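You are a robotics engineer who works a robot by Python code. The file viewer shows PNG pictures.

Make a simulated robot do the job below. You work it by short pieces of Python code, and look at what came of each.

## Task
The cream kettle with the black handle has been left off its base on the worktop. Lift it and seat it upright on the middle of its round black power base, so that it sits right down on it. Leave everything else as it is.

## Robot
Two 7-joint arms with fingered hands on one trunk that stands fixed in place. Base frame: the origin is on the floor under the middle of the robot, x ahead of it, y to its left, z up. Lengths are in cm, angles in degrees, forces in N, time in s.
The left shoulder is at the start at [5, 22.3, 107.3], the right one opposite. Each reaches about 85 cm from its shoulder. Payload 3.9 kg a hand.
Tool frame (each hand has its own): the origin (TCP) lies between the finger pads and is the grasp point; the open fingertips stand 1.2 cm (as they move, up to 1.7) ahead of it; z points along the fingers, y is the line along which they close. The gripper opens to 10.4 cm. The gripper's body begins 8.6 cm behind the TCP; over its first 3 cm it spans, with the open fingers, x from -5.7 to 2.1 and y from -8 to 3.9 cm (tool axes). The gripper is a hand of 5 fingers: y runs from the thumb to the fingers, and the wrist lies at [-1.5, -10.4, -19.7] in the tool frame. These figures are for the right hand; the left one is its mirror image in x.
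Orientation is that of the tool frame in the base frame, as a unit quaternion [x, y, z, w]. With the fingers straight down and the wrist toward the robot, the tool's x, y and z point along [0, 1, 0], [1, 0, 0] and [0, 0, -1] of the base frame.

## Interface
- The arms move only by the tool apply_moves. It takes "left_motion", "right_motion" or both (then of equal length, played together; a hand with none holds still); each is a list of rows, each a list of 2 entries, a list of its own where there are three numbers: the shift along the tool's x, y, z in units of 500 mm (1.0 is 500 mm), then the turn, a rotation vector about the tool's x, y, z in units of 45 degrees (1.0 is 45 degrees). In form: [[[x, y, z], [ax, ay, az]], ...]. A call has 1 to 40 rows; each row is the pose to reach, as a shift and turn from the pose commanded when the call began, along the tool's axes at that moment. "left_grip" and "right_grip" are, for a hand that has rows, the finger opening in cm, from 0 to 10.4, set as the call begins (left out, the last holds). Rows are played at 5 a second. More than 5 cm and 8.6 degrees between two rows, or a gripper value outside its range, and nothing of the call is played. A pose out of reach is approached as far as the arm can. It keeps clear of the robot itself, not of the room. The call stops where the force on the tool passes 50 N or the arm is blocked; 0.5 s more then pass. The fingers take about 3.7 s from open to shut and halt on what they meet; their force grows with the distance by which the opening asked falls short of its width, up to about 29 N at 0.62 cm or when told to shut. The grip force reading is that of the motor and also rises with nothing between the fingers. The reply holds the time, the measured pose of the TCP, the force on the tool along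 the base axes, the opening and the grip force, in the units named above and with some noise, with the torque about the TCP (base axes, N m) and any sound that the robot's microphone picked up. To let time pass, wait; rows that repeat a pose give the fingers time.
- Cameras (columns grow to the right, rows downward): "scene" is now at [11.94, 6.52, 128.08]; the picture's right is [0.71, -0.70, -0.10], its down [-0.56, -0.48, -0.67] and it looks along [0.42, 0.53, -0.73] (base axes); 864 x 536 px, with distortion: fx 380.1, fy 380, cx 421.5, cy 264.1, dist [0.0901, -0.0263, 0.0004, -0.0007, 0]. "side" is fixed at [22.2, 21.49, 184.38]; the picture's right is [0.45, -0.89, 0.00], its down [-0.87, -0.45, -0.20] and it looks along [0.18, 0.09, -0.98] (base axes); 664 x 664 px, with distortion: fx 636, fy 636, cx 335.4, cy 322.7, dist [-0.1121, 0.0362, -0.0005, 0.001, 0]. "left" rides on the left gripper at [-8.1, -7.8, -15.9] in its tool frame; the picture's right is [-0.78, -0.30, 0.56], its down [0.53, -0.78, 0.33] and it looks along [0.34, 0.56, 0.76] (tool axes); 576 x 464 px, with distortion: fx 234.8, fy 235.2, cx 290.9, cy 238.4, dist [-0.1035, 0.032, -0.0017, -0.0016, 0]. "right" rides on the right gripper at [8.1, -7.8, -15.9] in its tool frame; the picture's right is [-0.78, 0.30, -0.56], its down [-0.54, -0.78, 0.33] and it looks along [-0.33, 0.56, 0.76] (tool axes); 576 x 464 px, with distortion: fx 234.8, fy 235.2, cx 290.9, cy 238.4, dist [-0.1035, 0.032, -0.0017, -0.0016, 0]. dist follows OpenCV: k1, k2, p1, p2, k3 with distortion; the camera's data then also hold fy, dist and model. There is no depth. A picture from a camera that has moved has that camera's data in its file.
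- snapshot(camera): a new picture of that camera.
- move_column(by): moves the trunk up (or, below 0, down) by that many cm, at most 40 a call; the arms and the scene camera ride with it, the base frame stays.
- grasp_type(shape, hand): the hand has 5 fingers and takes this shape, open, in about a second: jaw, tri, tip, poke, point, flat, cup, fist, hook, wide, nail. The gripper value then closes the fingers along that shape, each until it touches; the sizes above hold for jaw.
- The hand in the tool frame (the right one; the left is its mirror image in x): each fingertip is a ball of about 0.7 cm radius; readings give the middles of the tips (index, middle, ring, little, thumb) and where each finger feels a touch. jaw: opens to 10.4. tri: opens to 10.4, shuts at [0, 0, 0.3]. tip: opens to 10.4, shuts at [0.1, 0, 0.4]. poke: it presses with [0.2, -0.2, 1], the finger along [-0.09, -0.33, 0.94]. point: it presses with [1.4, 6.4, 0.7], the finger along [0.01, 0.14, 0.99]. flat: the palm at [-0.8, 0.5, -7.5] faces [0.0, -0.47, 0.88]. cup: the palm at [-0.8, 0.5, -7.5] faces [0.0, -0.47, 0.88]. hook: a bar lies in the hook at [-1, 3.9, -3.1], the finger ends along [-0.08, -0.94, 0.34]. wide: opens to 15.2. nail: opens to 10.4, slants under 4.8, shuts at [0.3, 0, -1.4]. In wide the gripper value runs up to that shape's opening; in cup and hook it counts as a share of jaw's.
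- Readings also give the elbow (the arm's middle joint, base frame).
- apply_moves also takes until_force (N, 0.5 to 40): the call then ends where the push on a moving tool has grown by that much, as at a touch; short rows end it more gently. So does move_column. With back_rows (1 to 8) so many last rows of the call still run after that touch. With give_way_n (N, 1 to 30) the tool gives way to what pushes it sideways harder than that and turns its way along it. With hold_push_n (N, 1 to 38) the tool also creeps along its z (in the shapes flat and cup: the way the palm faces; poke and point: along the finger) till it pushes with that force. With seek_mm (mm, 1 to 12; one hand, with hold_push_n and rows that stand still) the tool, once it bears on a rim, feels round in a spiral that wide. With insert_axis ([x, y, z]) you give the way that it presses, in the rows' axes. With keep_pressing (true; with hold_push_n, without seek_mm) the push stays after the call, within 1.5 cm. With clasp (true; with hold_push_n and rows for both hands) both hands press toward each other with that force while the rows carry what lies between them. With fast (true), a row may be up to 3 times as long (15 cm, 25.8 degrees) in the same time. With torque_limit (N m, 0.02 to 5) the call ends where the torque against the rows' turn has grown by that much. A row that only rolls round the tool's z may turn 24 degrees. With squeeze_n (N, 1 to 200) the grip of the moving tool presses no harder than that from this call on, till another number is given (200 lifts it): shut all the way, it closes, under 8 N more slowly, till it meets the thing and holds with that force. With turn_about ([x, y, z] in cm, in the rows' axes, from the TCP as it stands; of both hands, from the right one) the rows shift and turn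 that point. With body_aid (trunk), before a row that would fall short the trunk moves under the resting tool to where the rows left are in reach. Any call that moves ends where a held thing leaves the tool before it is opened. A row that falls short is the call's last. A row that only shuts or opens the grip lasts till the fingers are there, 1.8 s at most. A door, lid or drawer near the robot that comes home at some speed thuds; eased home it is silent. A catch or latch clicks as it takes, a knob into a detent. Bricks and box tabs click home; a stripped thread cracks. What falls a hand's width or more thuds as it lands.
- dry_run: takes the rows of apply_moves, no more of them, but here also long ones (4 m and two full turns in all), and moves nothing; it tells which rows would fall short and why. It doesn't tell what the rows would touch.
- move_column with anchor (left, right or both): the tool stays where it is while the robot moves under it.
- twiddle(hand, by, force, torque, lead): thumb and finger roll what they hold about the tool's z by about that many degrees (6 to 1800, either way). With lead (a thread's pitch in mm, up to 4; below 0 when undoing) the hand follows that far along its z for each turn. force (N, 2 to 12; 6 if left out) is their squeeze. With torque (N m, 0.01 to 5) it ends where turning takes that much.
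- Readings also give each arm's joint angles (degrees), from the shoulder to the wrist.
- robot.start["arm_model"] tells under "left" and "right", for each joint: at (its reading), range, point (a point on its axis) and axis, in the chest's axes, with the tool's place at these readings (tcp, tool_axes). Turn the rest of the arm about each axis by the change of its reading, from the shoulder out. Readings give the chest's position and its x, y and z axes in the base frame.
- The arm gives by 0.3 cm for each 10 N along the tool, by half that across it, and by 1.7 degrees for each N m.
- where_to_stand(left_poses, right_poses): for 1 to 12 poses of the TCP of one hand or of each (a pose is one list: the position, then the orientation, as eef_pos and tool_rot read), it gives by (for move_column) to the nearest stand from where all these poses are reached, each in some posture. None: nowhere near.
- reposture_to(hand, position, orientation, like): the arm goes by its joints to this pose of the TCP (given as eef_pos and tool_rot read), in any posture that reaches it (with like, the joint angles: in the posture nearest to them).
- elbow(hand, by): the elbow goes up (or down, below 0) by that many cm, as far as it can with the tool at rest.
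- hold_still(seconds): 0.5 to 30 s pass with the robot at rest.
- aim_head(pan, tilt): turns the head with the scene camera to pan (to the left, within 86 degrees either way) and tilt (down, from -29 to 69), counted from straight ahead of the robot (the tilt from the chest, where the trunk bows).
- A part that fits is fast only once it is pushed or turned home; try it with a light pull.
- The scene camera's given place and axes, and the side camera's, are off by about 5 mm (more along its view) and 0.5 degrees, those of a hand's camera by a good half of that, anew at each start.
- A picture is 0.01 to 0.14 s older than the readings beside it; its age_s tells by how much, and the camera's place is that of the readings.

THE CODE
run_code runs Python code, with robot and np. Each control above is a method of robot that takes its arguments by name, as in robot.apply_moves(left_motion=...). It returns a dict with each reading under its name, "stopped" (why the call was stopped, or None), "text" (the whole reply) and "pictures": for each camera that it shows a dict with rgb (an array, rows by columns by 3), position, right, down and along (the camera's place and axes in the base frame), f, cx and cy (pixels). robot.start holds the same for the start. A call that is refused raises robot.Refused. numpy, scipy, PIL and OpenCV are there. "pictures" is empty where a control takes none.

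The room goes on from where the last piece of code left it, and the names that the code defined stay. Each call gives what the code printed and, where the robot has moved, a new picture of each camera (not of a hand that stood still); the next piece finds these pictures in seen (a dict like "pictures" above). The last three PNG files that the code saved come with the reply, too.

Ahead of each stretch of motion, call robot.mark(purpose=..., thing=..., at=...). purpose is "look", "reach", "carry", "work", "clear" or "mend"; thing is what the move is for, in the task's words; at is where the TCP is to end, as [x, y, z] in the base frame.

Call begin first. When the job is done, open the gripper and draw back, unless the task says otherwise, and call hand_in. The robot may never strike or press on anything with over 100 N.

Request:
begin()

```text
The code runs in /workdir/runs/start0.
clock: 0.0
left_eef_pos: [34.97, 52.17, 113.9]
left_tool_rot: [0.707, 0.707, -0.001, 0.0]
left_wrist_force: [0.2, 0.1, 0.7]
left_wrist_torque: [0.02, -0.01, 0.0]
left_grip_width: 10.38
left_finger_force: 0.0
left_shape: jaw
left_fingertips: [[-0.63, 5.72, 0.34], [1.12, 5.87, 0.36], [2.86, 6.04, 0.08], [4.37, 5.75, -1.85], [-0.09, -5.93, 0.13]]
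left_joint angles: [50.1, 102.9, -1.0, 95.7, 103.1, -92.9, 5.3]
left_elbow: [1.69, 54.4, 113.84]
right_eef_pos: [29.73, 4.59, 119.16]
right_tool_rot: [0.706, 0.708, 0.001, 0.0]
right_wrist_force: [-0.2, -1.0, -0.9]
right_wrist_torque: [0.02, -0.03, 0.0]
right_grip_width: 10.35
right_finger_force: 0.1
right_shape: jaw
right_fingertips: [[0.56, 5.81, 0.27], [-1.06, 5.9, 0.35], [-2.82, 5.86, 0.06], [-4.23, 5.71, -1.97], [-0.06, -5.88, 0.18]]
right_joint angles: [145.9, 9.6, -70.9, 102.0, -74.4, 107.6, -83.3]
right_elbow: [26.16, -25.72, 131.86]
trunk travel left (down, up): [-19.5, 19.7]
chest position: [1.01, 0.32, 107.93]
chest axes: [[0.9904, 0.0001, -0.1383], [-0.0004, 1.0, -0.0024], [0.1383, 0.0024, 0.9904]]
head pan, tilt: [45.9, 41.7]
at 0 s; pictures: scene, right, left, side
```

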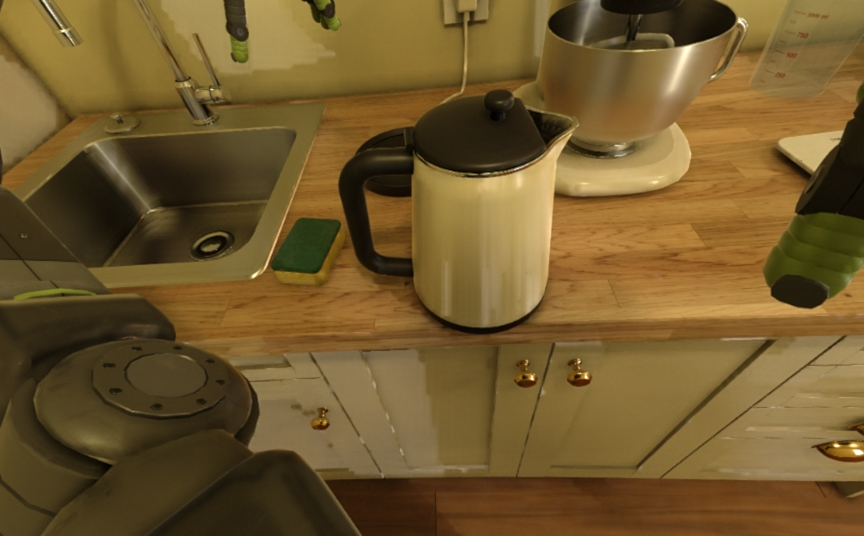

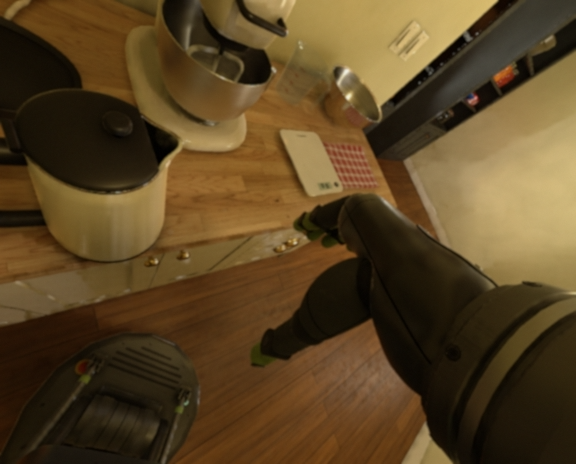

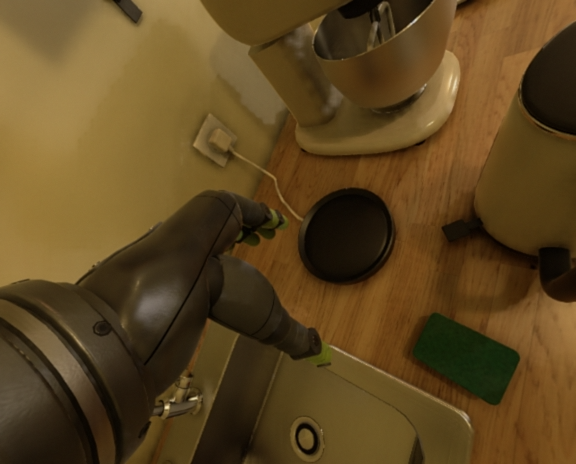

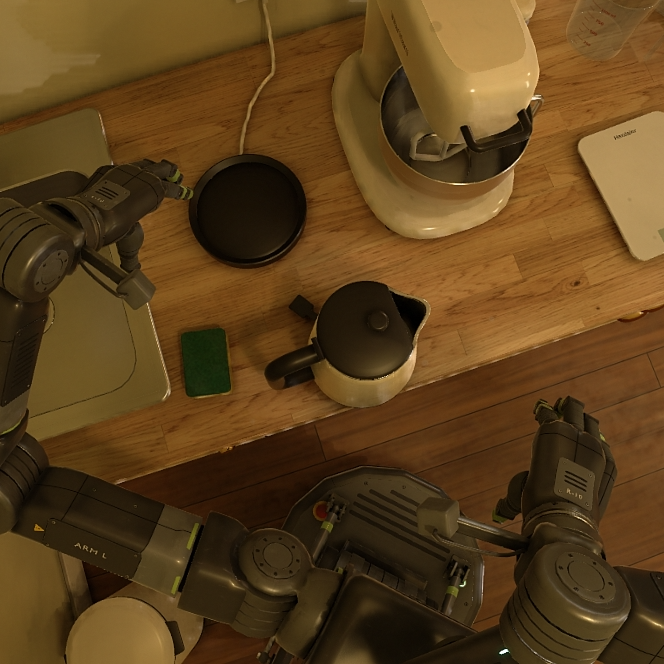

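```python
import cv2, numpy as np
from PIL import Image
S=robot.start
print(S.keys())
P=S['pictures']
for k,v in P.items():
    print(k,{a:(b if a!='rgb' else b.shape) for a,b in v.items()})
    Image.fromarray(v['rgb']).save(f'start_{k}.png')
print(S['arm_model'])
def crop(pic,x0,y0,x1,y1,s,name,gamma=0.7):
    im=pic['rgb'] if isinstance(pic,dict) else pic
    c=im[y0:y1,x0:x1]
    c=cv2.resize(c,None,fx=s,fy=s,interpolation=cv2.INTER_CUBIC)
    c=(255*(c/255.)**gamma).astype(np.uint8)
    Image.fromarray(c).save(name)
crop(P['side'],170,130,460,430,4,'a.png')
crop(P['scene'],320,70,600,350,4,'b.png')
crop(P['left'],276,0,576,330,4,'c.png')
```

```text
dict_keys(['stopped', 'text', 'clock', 'left_eef_pos', 'left_tool_rot', 'left_wrist_force', 'left_wrist_torque', 'left_grip_width', 'left_finger_force', 'left_shape', 'left_fingertips', 'left_joint angles', 'left_elbow', 'right_eef_pos', 'right_tool_rot', 'right_wrist_force', 'right_wrist_torque', 'right_grip_width', 'right_finger_force', 'right_shape', 'right_fingertips', 'right_joint angles', 'right_elbow', 'trunk travel left (down, up)', 'chest position', 'chest axes', 'head pan, tilt', 'pictures', 'arm_model'])
scene {'position': array([ 11.94,   6.52, 128.08]), 'right': array([ 0.7113, -0.696 , -0.0976]), 'down': array([-0.562 , -0.4799, -0.6737]), 'along': array([ 0.4221,  0.5341, -0.7325]), 'f': 380.1, 'cx': 421.5, 'cy': 264.1, 'fy': 380.0, 'dist': array([ 0.0901, -0.0263,  0.0004, -0.0007,  0.    ]), 'model': 'radial', 'age_s': 0.047, 'rgb': (536, 864, 3)}
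right {'position': array([ 21.97,  12.63, 135.13]), 'right': array([ 0.2969, -0.7751,  0.5577]), 'down': array([-0.7767, -0.5358, -0.3313]), 'along': array([ 0.5556, -0.3349, -0.7611]), 'f': 234.8, 'cx': 290.9, 'cy': 238.4, 'fy': 235.2, 'dist': array([-0.1035,  0.032 , -0.0017, -0.0016,  0.    ]), 'model': 'radial', 'age_s': 0.039, 'rgb': (464, 576, 3)}
left {'position': array([ 27.2 ,  44.16, 129.81]), 'right': array([-0.295 , -0.777 , -0.5561]), 'down': array([-0.7776,  0.5334, -0.3328]), 'along': array([ 0.5551,  0.3343, -0.7616]), 'f': 234.8, 'cx': 290.9, 'cy': 238.4, 'fy': 235.2, 'dist': array([-0.1035,  0.032 , -0.0017, -0.0016,  0.    ]), 'model': 'radial', 'age_s': 0.033, 'rgb': (464, 576, 3)}
side {'position': array([ 22.2 ,  21.49, 184.38]), 'right': array([ 0.4543, -0.8908,  0.    ]), 'down': array([-0.8728, -0.4451, -0.2001]), 'along': array([ 0.1783,  0.0909, -0.9798]), 'f': 636.0, 'cx': 335.4, 'cy': 322.7, 'fy': 636.0, 'dist': array([-0.1121,  0.0362, -0.0005,  0.001 ,  0.    ]), 'model': 'radial', 'age_s': 0.028, 'rgb': (664, 664, 3)}
{'left': {'at': [50.06, 102.89, -1.0, 95.69, 103.13, -92.86, 5.3], 'range': [[-66.0, 170.0], [-23.0, 147.0], [-147.0, 147.0], [2.0, 144.0], [-164.0, 164.0], [-115.0, 115.0], [-172.0, 172.0]], 'point': [[3.99, 15.1, 0.1], [3.98, 22.05, 0.11], [2.3, 31.62, 1.54], [-0.32, 53.97, 6.39], [5.94, 55.0, 13.97], [19.69, 53.06, 29.13], [23.58, 53.08, 25.24]], 'axis': [[0.0003, -1.0, -0.0024], [0.642, -0.0016, 0.7667], [0.1713, -0.9744, -0.1455], [0.736, 0.2248, -0.6385], [-0.6687, 0.0944, -0.7375], [-0.0645, -0.9955, -0.0689], [-0.7065, -0.0033, 0.7077]], 'slides': [False, False, False, False, False, False, False], 'tcp': [32.76, 51.64, 11.04], 'tool_axes': [[-0.0009, 1.0, 0.0037], [0.9904, 0.0004, 0.1383], [0.1383, 0.0038, -0.9904]]},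 'right': {'at': [145.88, 9.59, -70.89, 102.01, -74.45, 107.62, -83.32], 'range': [[-66.0, 170.0], [-23.0, 147.0], [-147.0, 147.0], [2.0, 144.0], [-164.0, 164.0], [-115.0, 115.0], [-172.0, 172.0]], 'point': [[4.0, -15.61, 0.02], [4.0, -22.56, 0.01], [9.43, -24.22, 8.03], [21.75, -26.22, 27.37], [19.91, -17.01, 30.45], [13.87, 2.43, 33.31], [17.75, 2.46, 29.42]], 'axis': [[0.0003, -1.0, -0.0024], [0.8279, 0.0016, -0.5609], [0.5531, -0.1684, 0.8159], [-0.8128, -0.3242, 0.4841], [-0.2941, 0.9456, 0.1395], [-0.7025, -0.1149, -0.7024], [0.7067, 0.004, -0.7075]], 'slides': [False, False, False, False, False, False, False], 'tcp': [26.94, 4.03, 15.23], 'tool_axes': [[-0.0018, 1.0, 0.0038], [0.9903, 0.0013, 0.1387], [0.1387, 0.004, -0.9903]]}}
at 0 s; pictures: a.png, b.png, c.png
```

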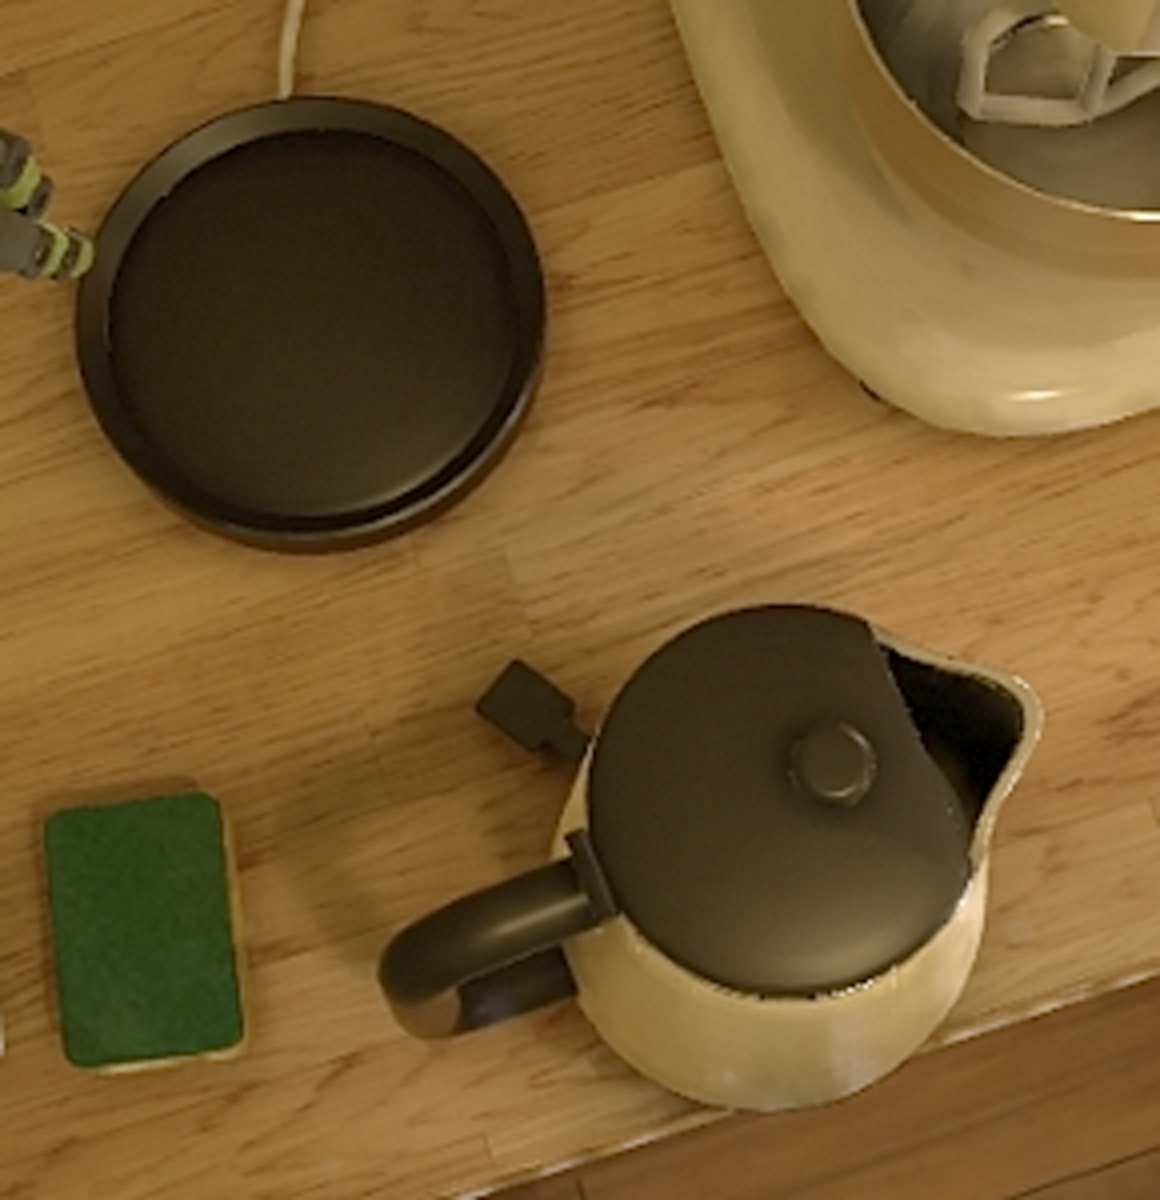

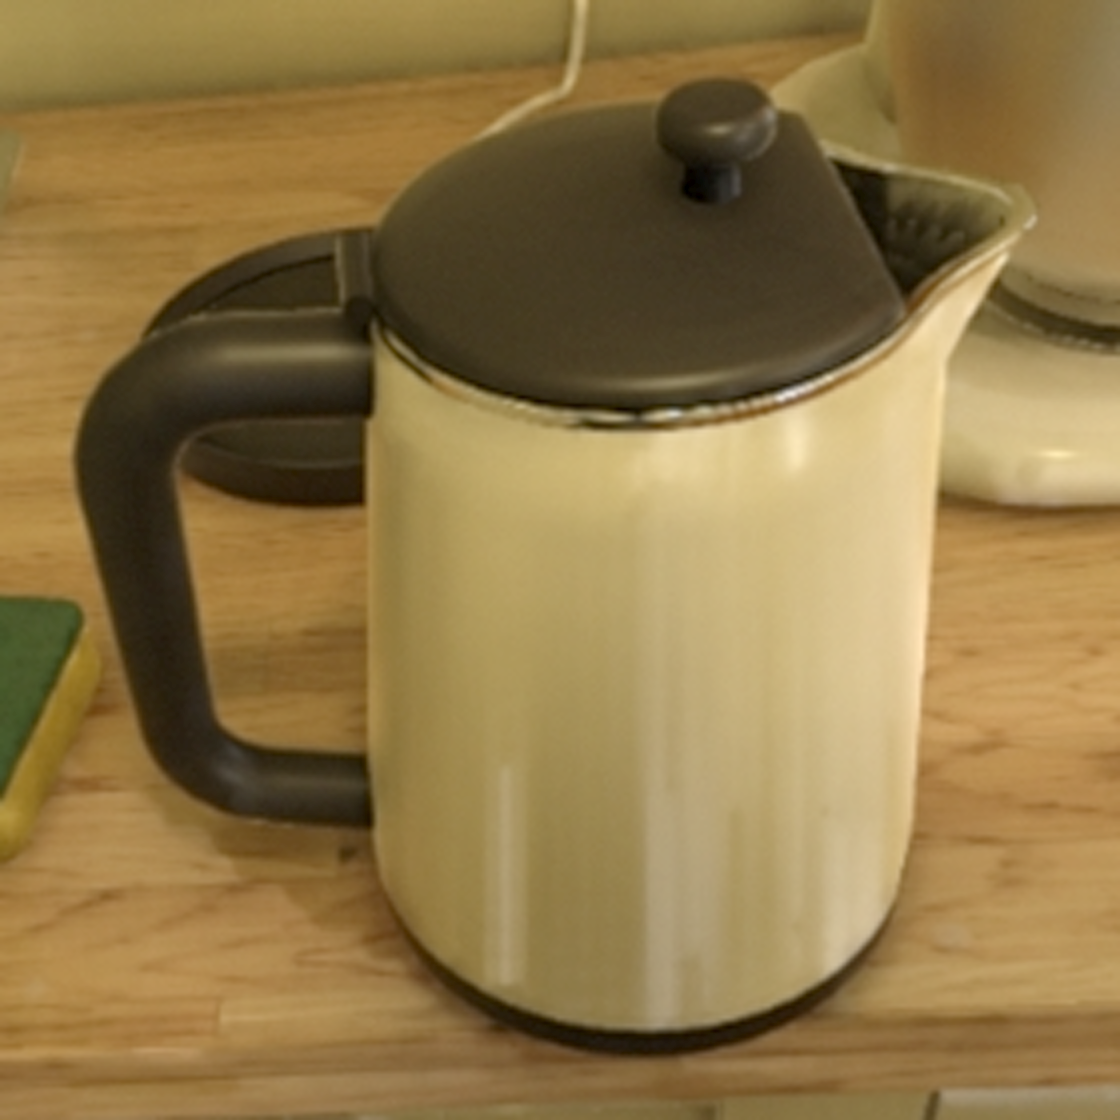

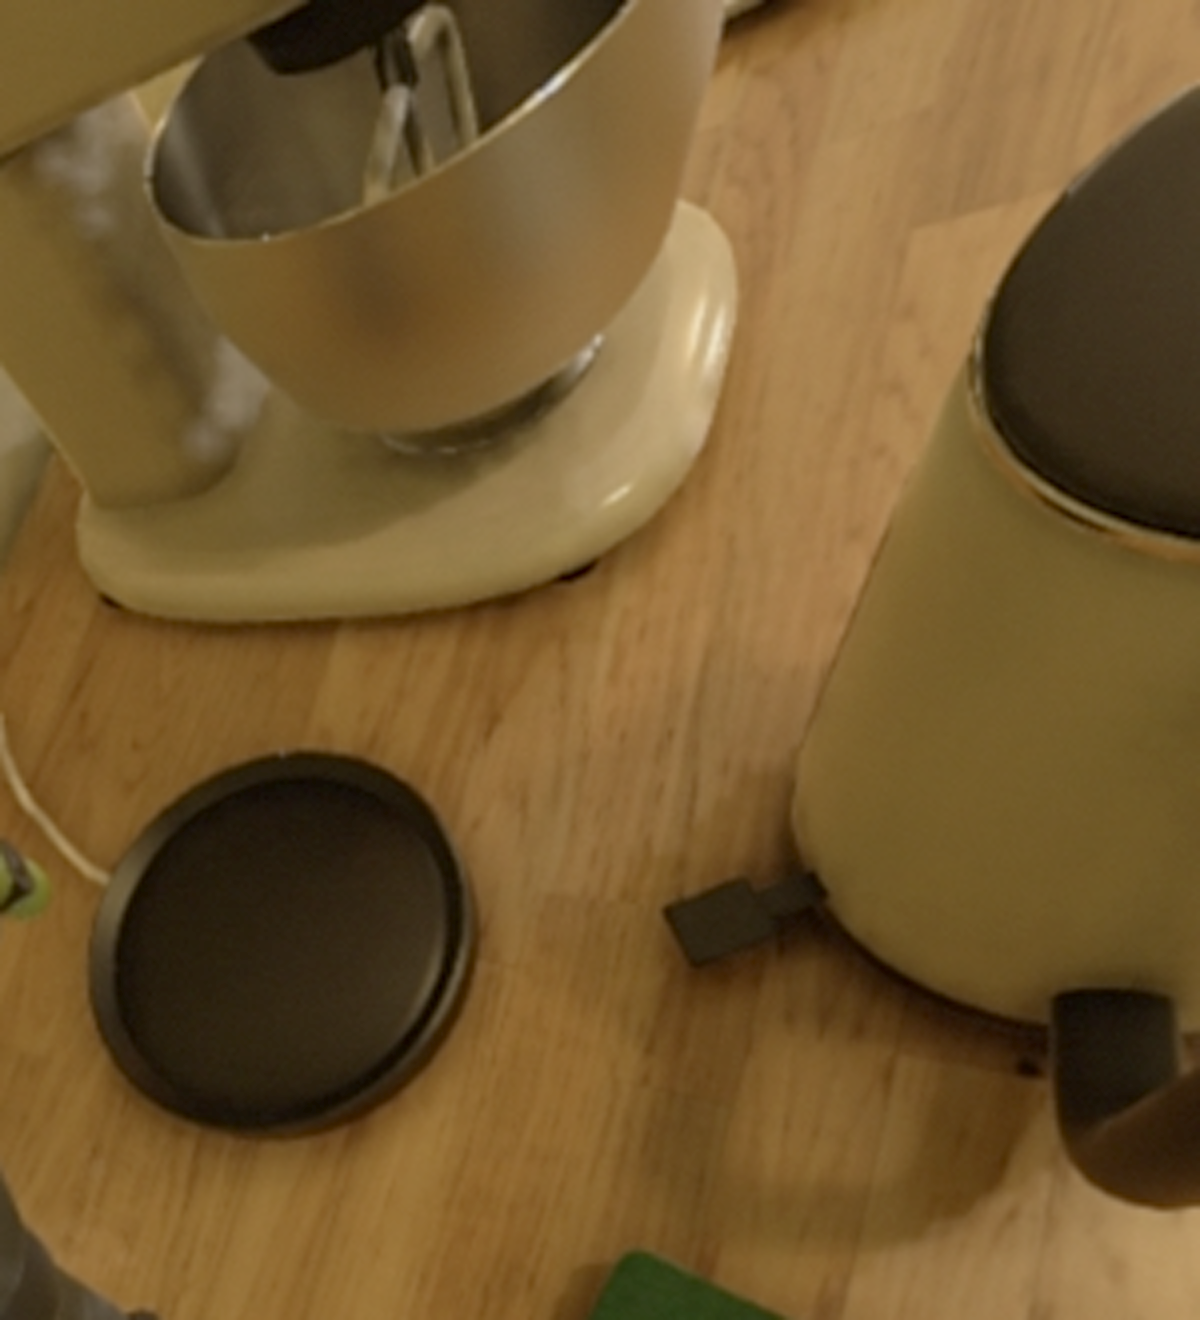

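```python
from scipy.spatial.transform import Rotation as Rot
from scipy.optimize import least_squares
def KK(c): return np.array([[c['f'],0,c['cx']],[0,c['fy'],c['cy']],[0,0,1.]])
def RR(c): return np.array([c['right'],c['down'],c['along']])
def proj(c,X):
    X=np.atleast_2d(np.array(X,float))
    Xc=(X-c['position'])@RR(c).T
    p,_=cv2.projectPoints(Xc,np.zeros(3),np.zeros(3),KK(c),np.array(c['dist'],float))
    return p.reshape(-1,2)
def ray(c,uv):
    uv=np.array(uv,float).reshape(-1,1,2)
    n=cv2.undistortPointsIter(uv,KK(c),np.array(c['dist'],float),None,None,(3,100,1e-9)).reshape(-1,2)
    d=np.c_[n,np.ones(len(n))]@RR(c)
    return d/np.linalg.norm(d,axis=1,keepdims=True)
def onz(c,uv,z):
    d=ray(c,uv); t=(z-c['position'][2])/d[:,2]
    return c['position']+d*t[:,None]
def tri(obs):
    A=np.zeros((3,3));b=np.zeros(3)
    for c,uv in obs:
        d=ray(c,uv)[0];M=np.eye(3)-np.outer(d,d);A+=M;b+=M@c['position']
    X=np.linalg.solve(A,b)
    return X.round(2),[ (proj(c,X)[0]-np.array(uv)).round(1) for c,uv in obs]
def avg(cam,n=8):
    ims=[]
    for i in range(n):
        r=robot.snapshot(camera=cam); c=r['pictures'][cam]; ims.append(c['rgb'].astype(float))
    c=dict(c); c['rgbf']=np.mean(ims,0); c['rgb']=np.round(c['rgbf']).astype(np.uint8); return c
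A0={k:avg(k) for k in ['scene','side','left','right']}
for k in A0: print(k,A0[k]['position'],A0[k]['along'])
def cp(x0,y0,s,u,v): return (x0+(u+.5)/s-.5,y0+(v+.5)/s-.5)
sd=lambda u,v:cp(170,130,4,u,v); sc=lambda u,v:cp(320,70,4,u,v); lf=lambda u,v:cp(276,0,4,u,v)
print('knob',tri([(P['side'],sd(835,763)),(P['scene'],sc(717,118)),(P['right'],(116,123))]))
print('spout',tri([(P['side'],sd(1037,700)),(P['scene'],sc(1030,205)),(P['right'],(185,142))]))
print('switch',tri([(P['side'],sd(515,660)),(P['left'],lf(665,908))]))
print('switch',tri([(P['side'],sd(476,708)),(P['left'],lf(697,966))]))
print('base',tri([(P['side'],sd(311,318)),(P['left'],lf(282,945))]))
print('cord',tri([(P['side'],sd(286,96)),(P['left'],lf(108,882))]))
print('sponge',tri([(P['side'],sd(212,797)),(P['left'],lf(635,1253)),(P['scene'],(341,221))]))
print('sponge',tri([(P['side'],sd(72,1062)),(P['left'],(497,404)),(P['scene'],(272,268))]))
crop(A0['right'],0,0,300,290,4,'a.png')
crop(A0['left'],280,170,420,300,8,'b.png',0.5)
crop(A0['side'],180,140,320,280,8,'c.png',0.5)
```

```text
scene [ 11.94   6.52 128.08] [ 0.4221  0.5341 -0.7325]
side [ 22.2   21.49 184.38] [ 0.1783  0.0909 -0.9798]
left [ 27.2   44.16 129.81] [ 0.5551  0.3343 -0.7616]
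right [ 21.97  12.63 135.13] [ 0.5556 -0.3349 -0.7611]
knob (array([ 37.  ,  24.3 , 113.87]), [array([-5.7,  1.8]), array([ 9.4, -0.7]), array([-0.7, -1.2])])
spout (array([ 42.19,  19.86, 111.11]), [array([-4.5,  0.7]), array([11.8, -0.9]), array([-3. , -1.1])])
switch (array([40.34, 36.92, 92.46]), [array([ 0.1, -0.8]), array([0.8, 0.5])])
switch (array([37.99, 37.34, 92.33]), [array([ 0.1, -0.2]), array([0.2, 0.2])])
base (array([49.17, 50.7 , 90.4 ]), [array([0.6, 0.9]), array([-0.8, -0. ])])
cord (array([56.59, 56.19, 92.25]), [array([-2.3, -1.7]), array([ 2.1, -0.6])])
sponge (array([29.95, 44.34, 94.99]), [array([-4.3,  0.4]), array([2.4, 1.2]), array([ 5. , -0.8])])
sponge (array([19.31, 44.05, 94.74]), [array([-3.3,  1.1]), array([3.5, 4.3]), array([ 6.9, -1.3])])
at 0 s; pictures: a.png, b.png, c.png
```

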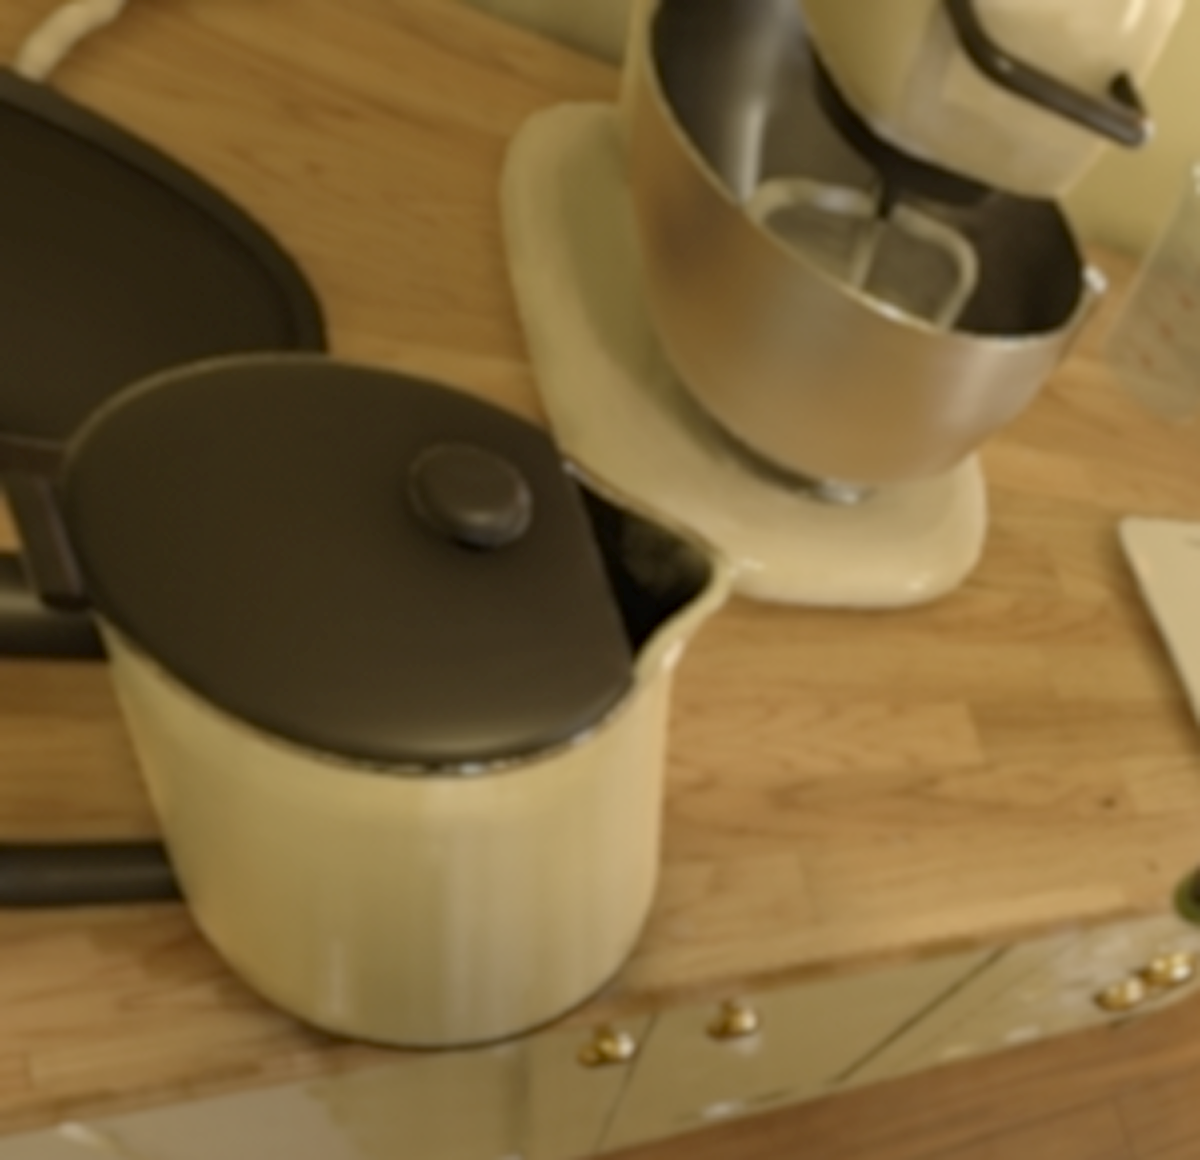

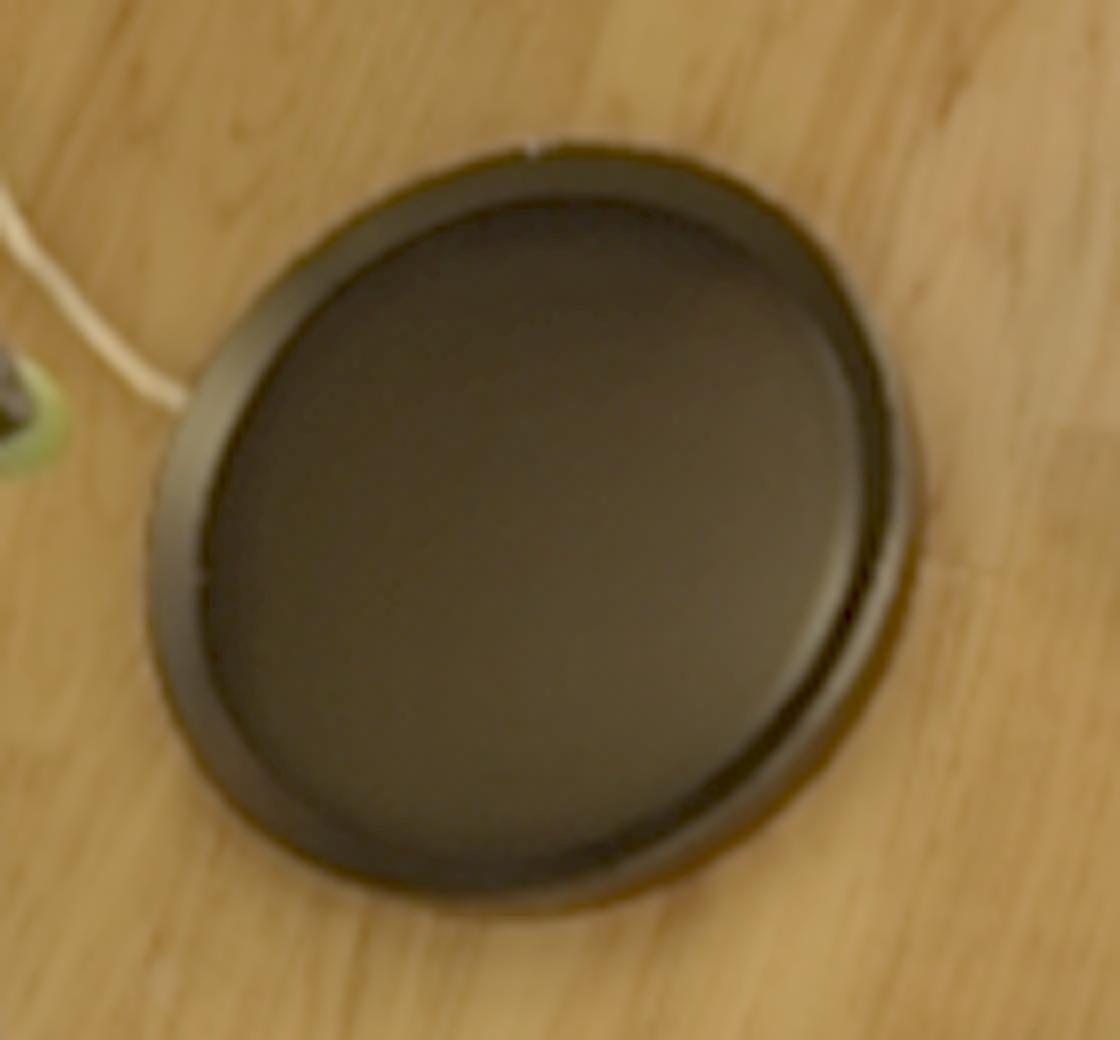

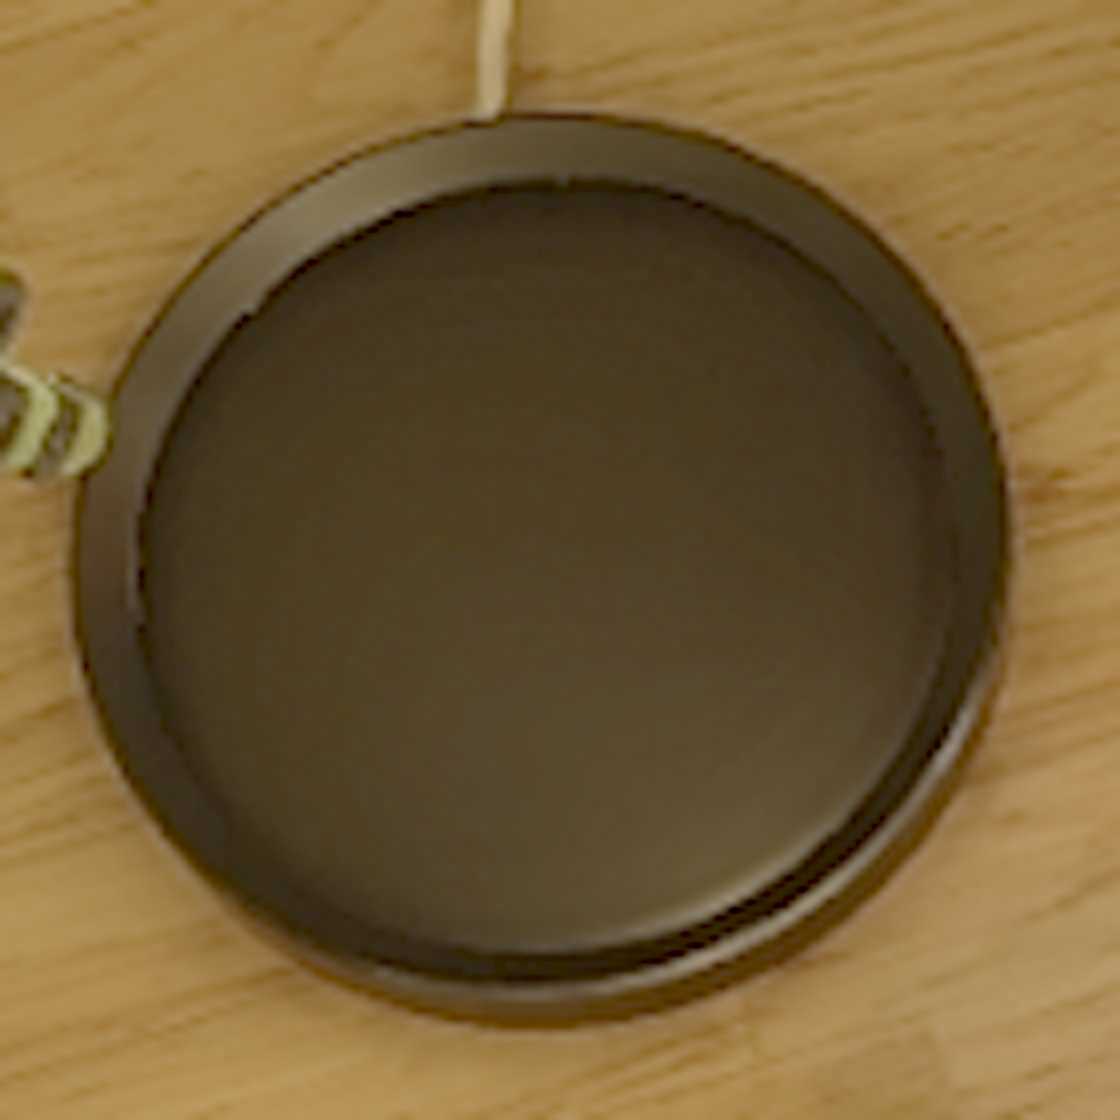

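```python
def rect(c,z,x0=10,x1=90,y0=-20,y1=80,res=0.1):
    xs=np.arange(x1,x0,-res); ys=np.arange(y1,y0,-res)
    X,Y=np.meshgrid(xs,ys,indexing='ij')
    W=np.stack([X,Y,np.full_like(X,z)],-1).reshape(-1,3)
    Xc=(W-c['position'])@RR(c).T
    x=Xc[:,0]/Xc[:,2];y=Xc[:,1]/Xc[:,2];r2=x*x+y*y;k1,k2,p1,p2,k3=c['dist']
    f=1+k1*r2+k2*r2*r2
    u=(x*f+2*p1*x*y+p2*(r2+2*x*x))*c['f']+c['cx'];v=(y*f+p1*(r2+2*y*y)+2*p2*x*y)*c['fy']+c['cy']
    bad=(Xc[:,2]<=0)|(r2>3.2);u[bad]=-1
    return cv2.remap(c['rgb'],u.reshape(X.shape).astype(np.float32),v.reshape(X.shape).astype(np.float32),cv2.INTER_CUBIC)
Rr={k:rect(A0[k],90) for k in A0}
Image.fromarray(np.vstack([np.hstack([Rr['side'],Rr['scene']]),np.hstack([Rr['left'],Rr['right']])])).save('a.png')
def tips(r,h):
    R=Rot.from_quat(r[h+'_tool_rot']); return R.apply(np.array(r[h+'_fingertips']))+np.array(r[h+'_eef_pos'])
def overlay(c,pts,box,s,name,gamma=0.7,rad=2,lines=()):
    x0,y0,x1,y1=box
    im=cv2.resize(c['rgb'][y0:y1,x0:x1],None,fx=s,fy=s,interpolation=cv2.INTER_CUBIC)
    im=np.ascontiguousarray((255*(im/255.)**gamma).astype(np.uint8))
    if len(pts):
        for p in proj(c,pts):
            q=((p-[x0,y0]+.5)*s-.5)
            if np.abs(q).max()<1e4: cv2.circle(im,tuple(np.round(q).astype(int).tolist()),rad,(255,0,255),-1)
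    cols=[(255,0,255),(0,255,255),(255,0,0),(0,255,0),(0,0,255)]
    for i,L in enumerate(lines):
        q=((proj(c,L)-[x0,y0]+.5)*s-.5)
        cv2.polylines(im,[np.round(np.clip(q,-1e4,1e4)*16).astype(np.int32)],False,cols[i%5],1,cv2.LINE_AA,4)
    if name: Image.fromarray(im).save(name)
    return im
T=np.vstack([tips(S,'left'),tips(S,'right')])
overlay(A0['side'],T,(0,100,664,600),2,'b.png')
overlay(A0['scene'],T[[0,1,2,3,4,9]],(0,0,864,536),2,'c.png')
```

```text
at 0 s; pictures: a.png, b.png, c.png
```

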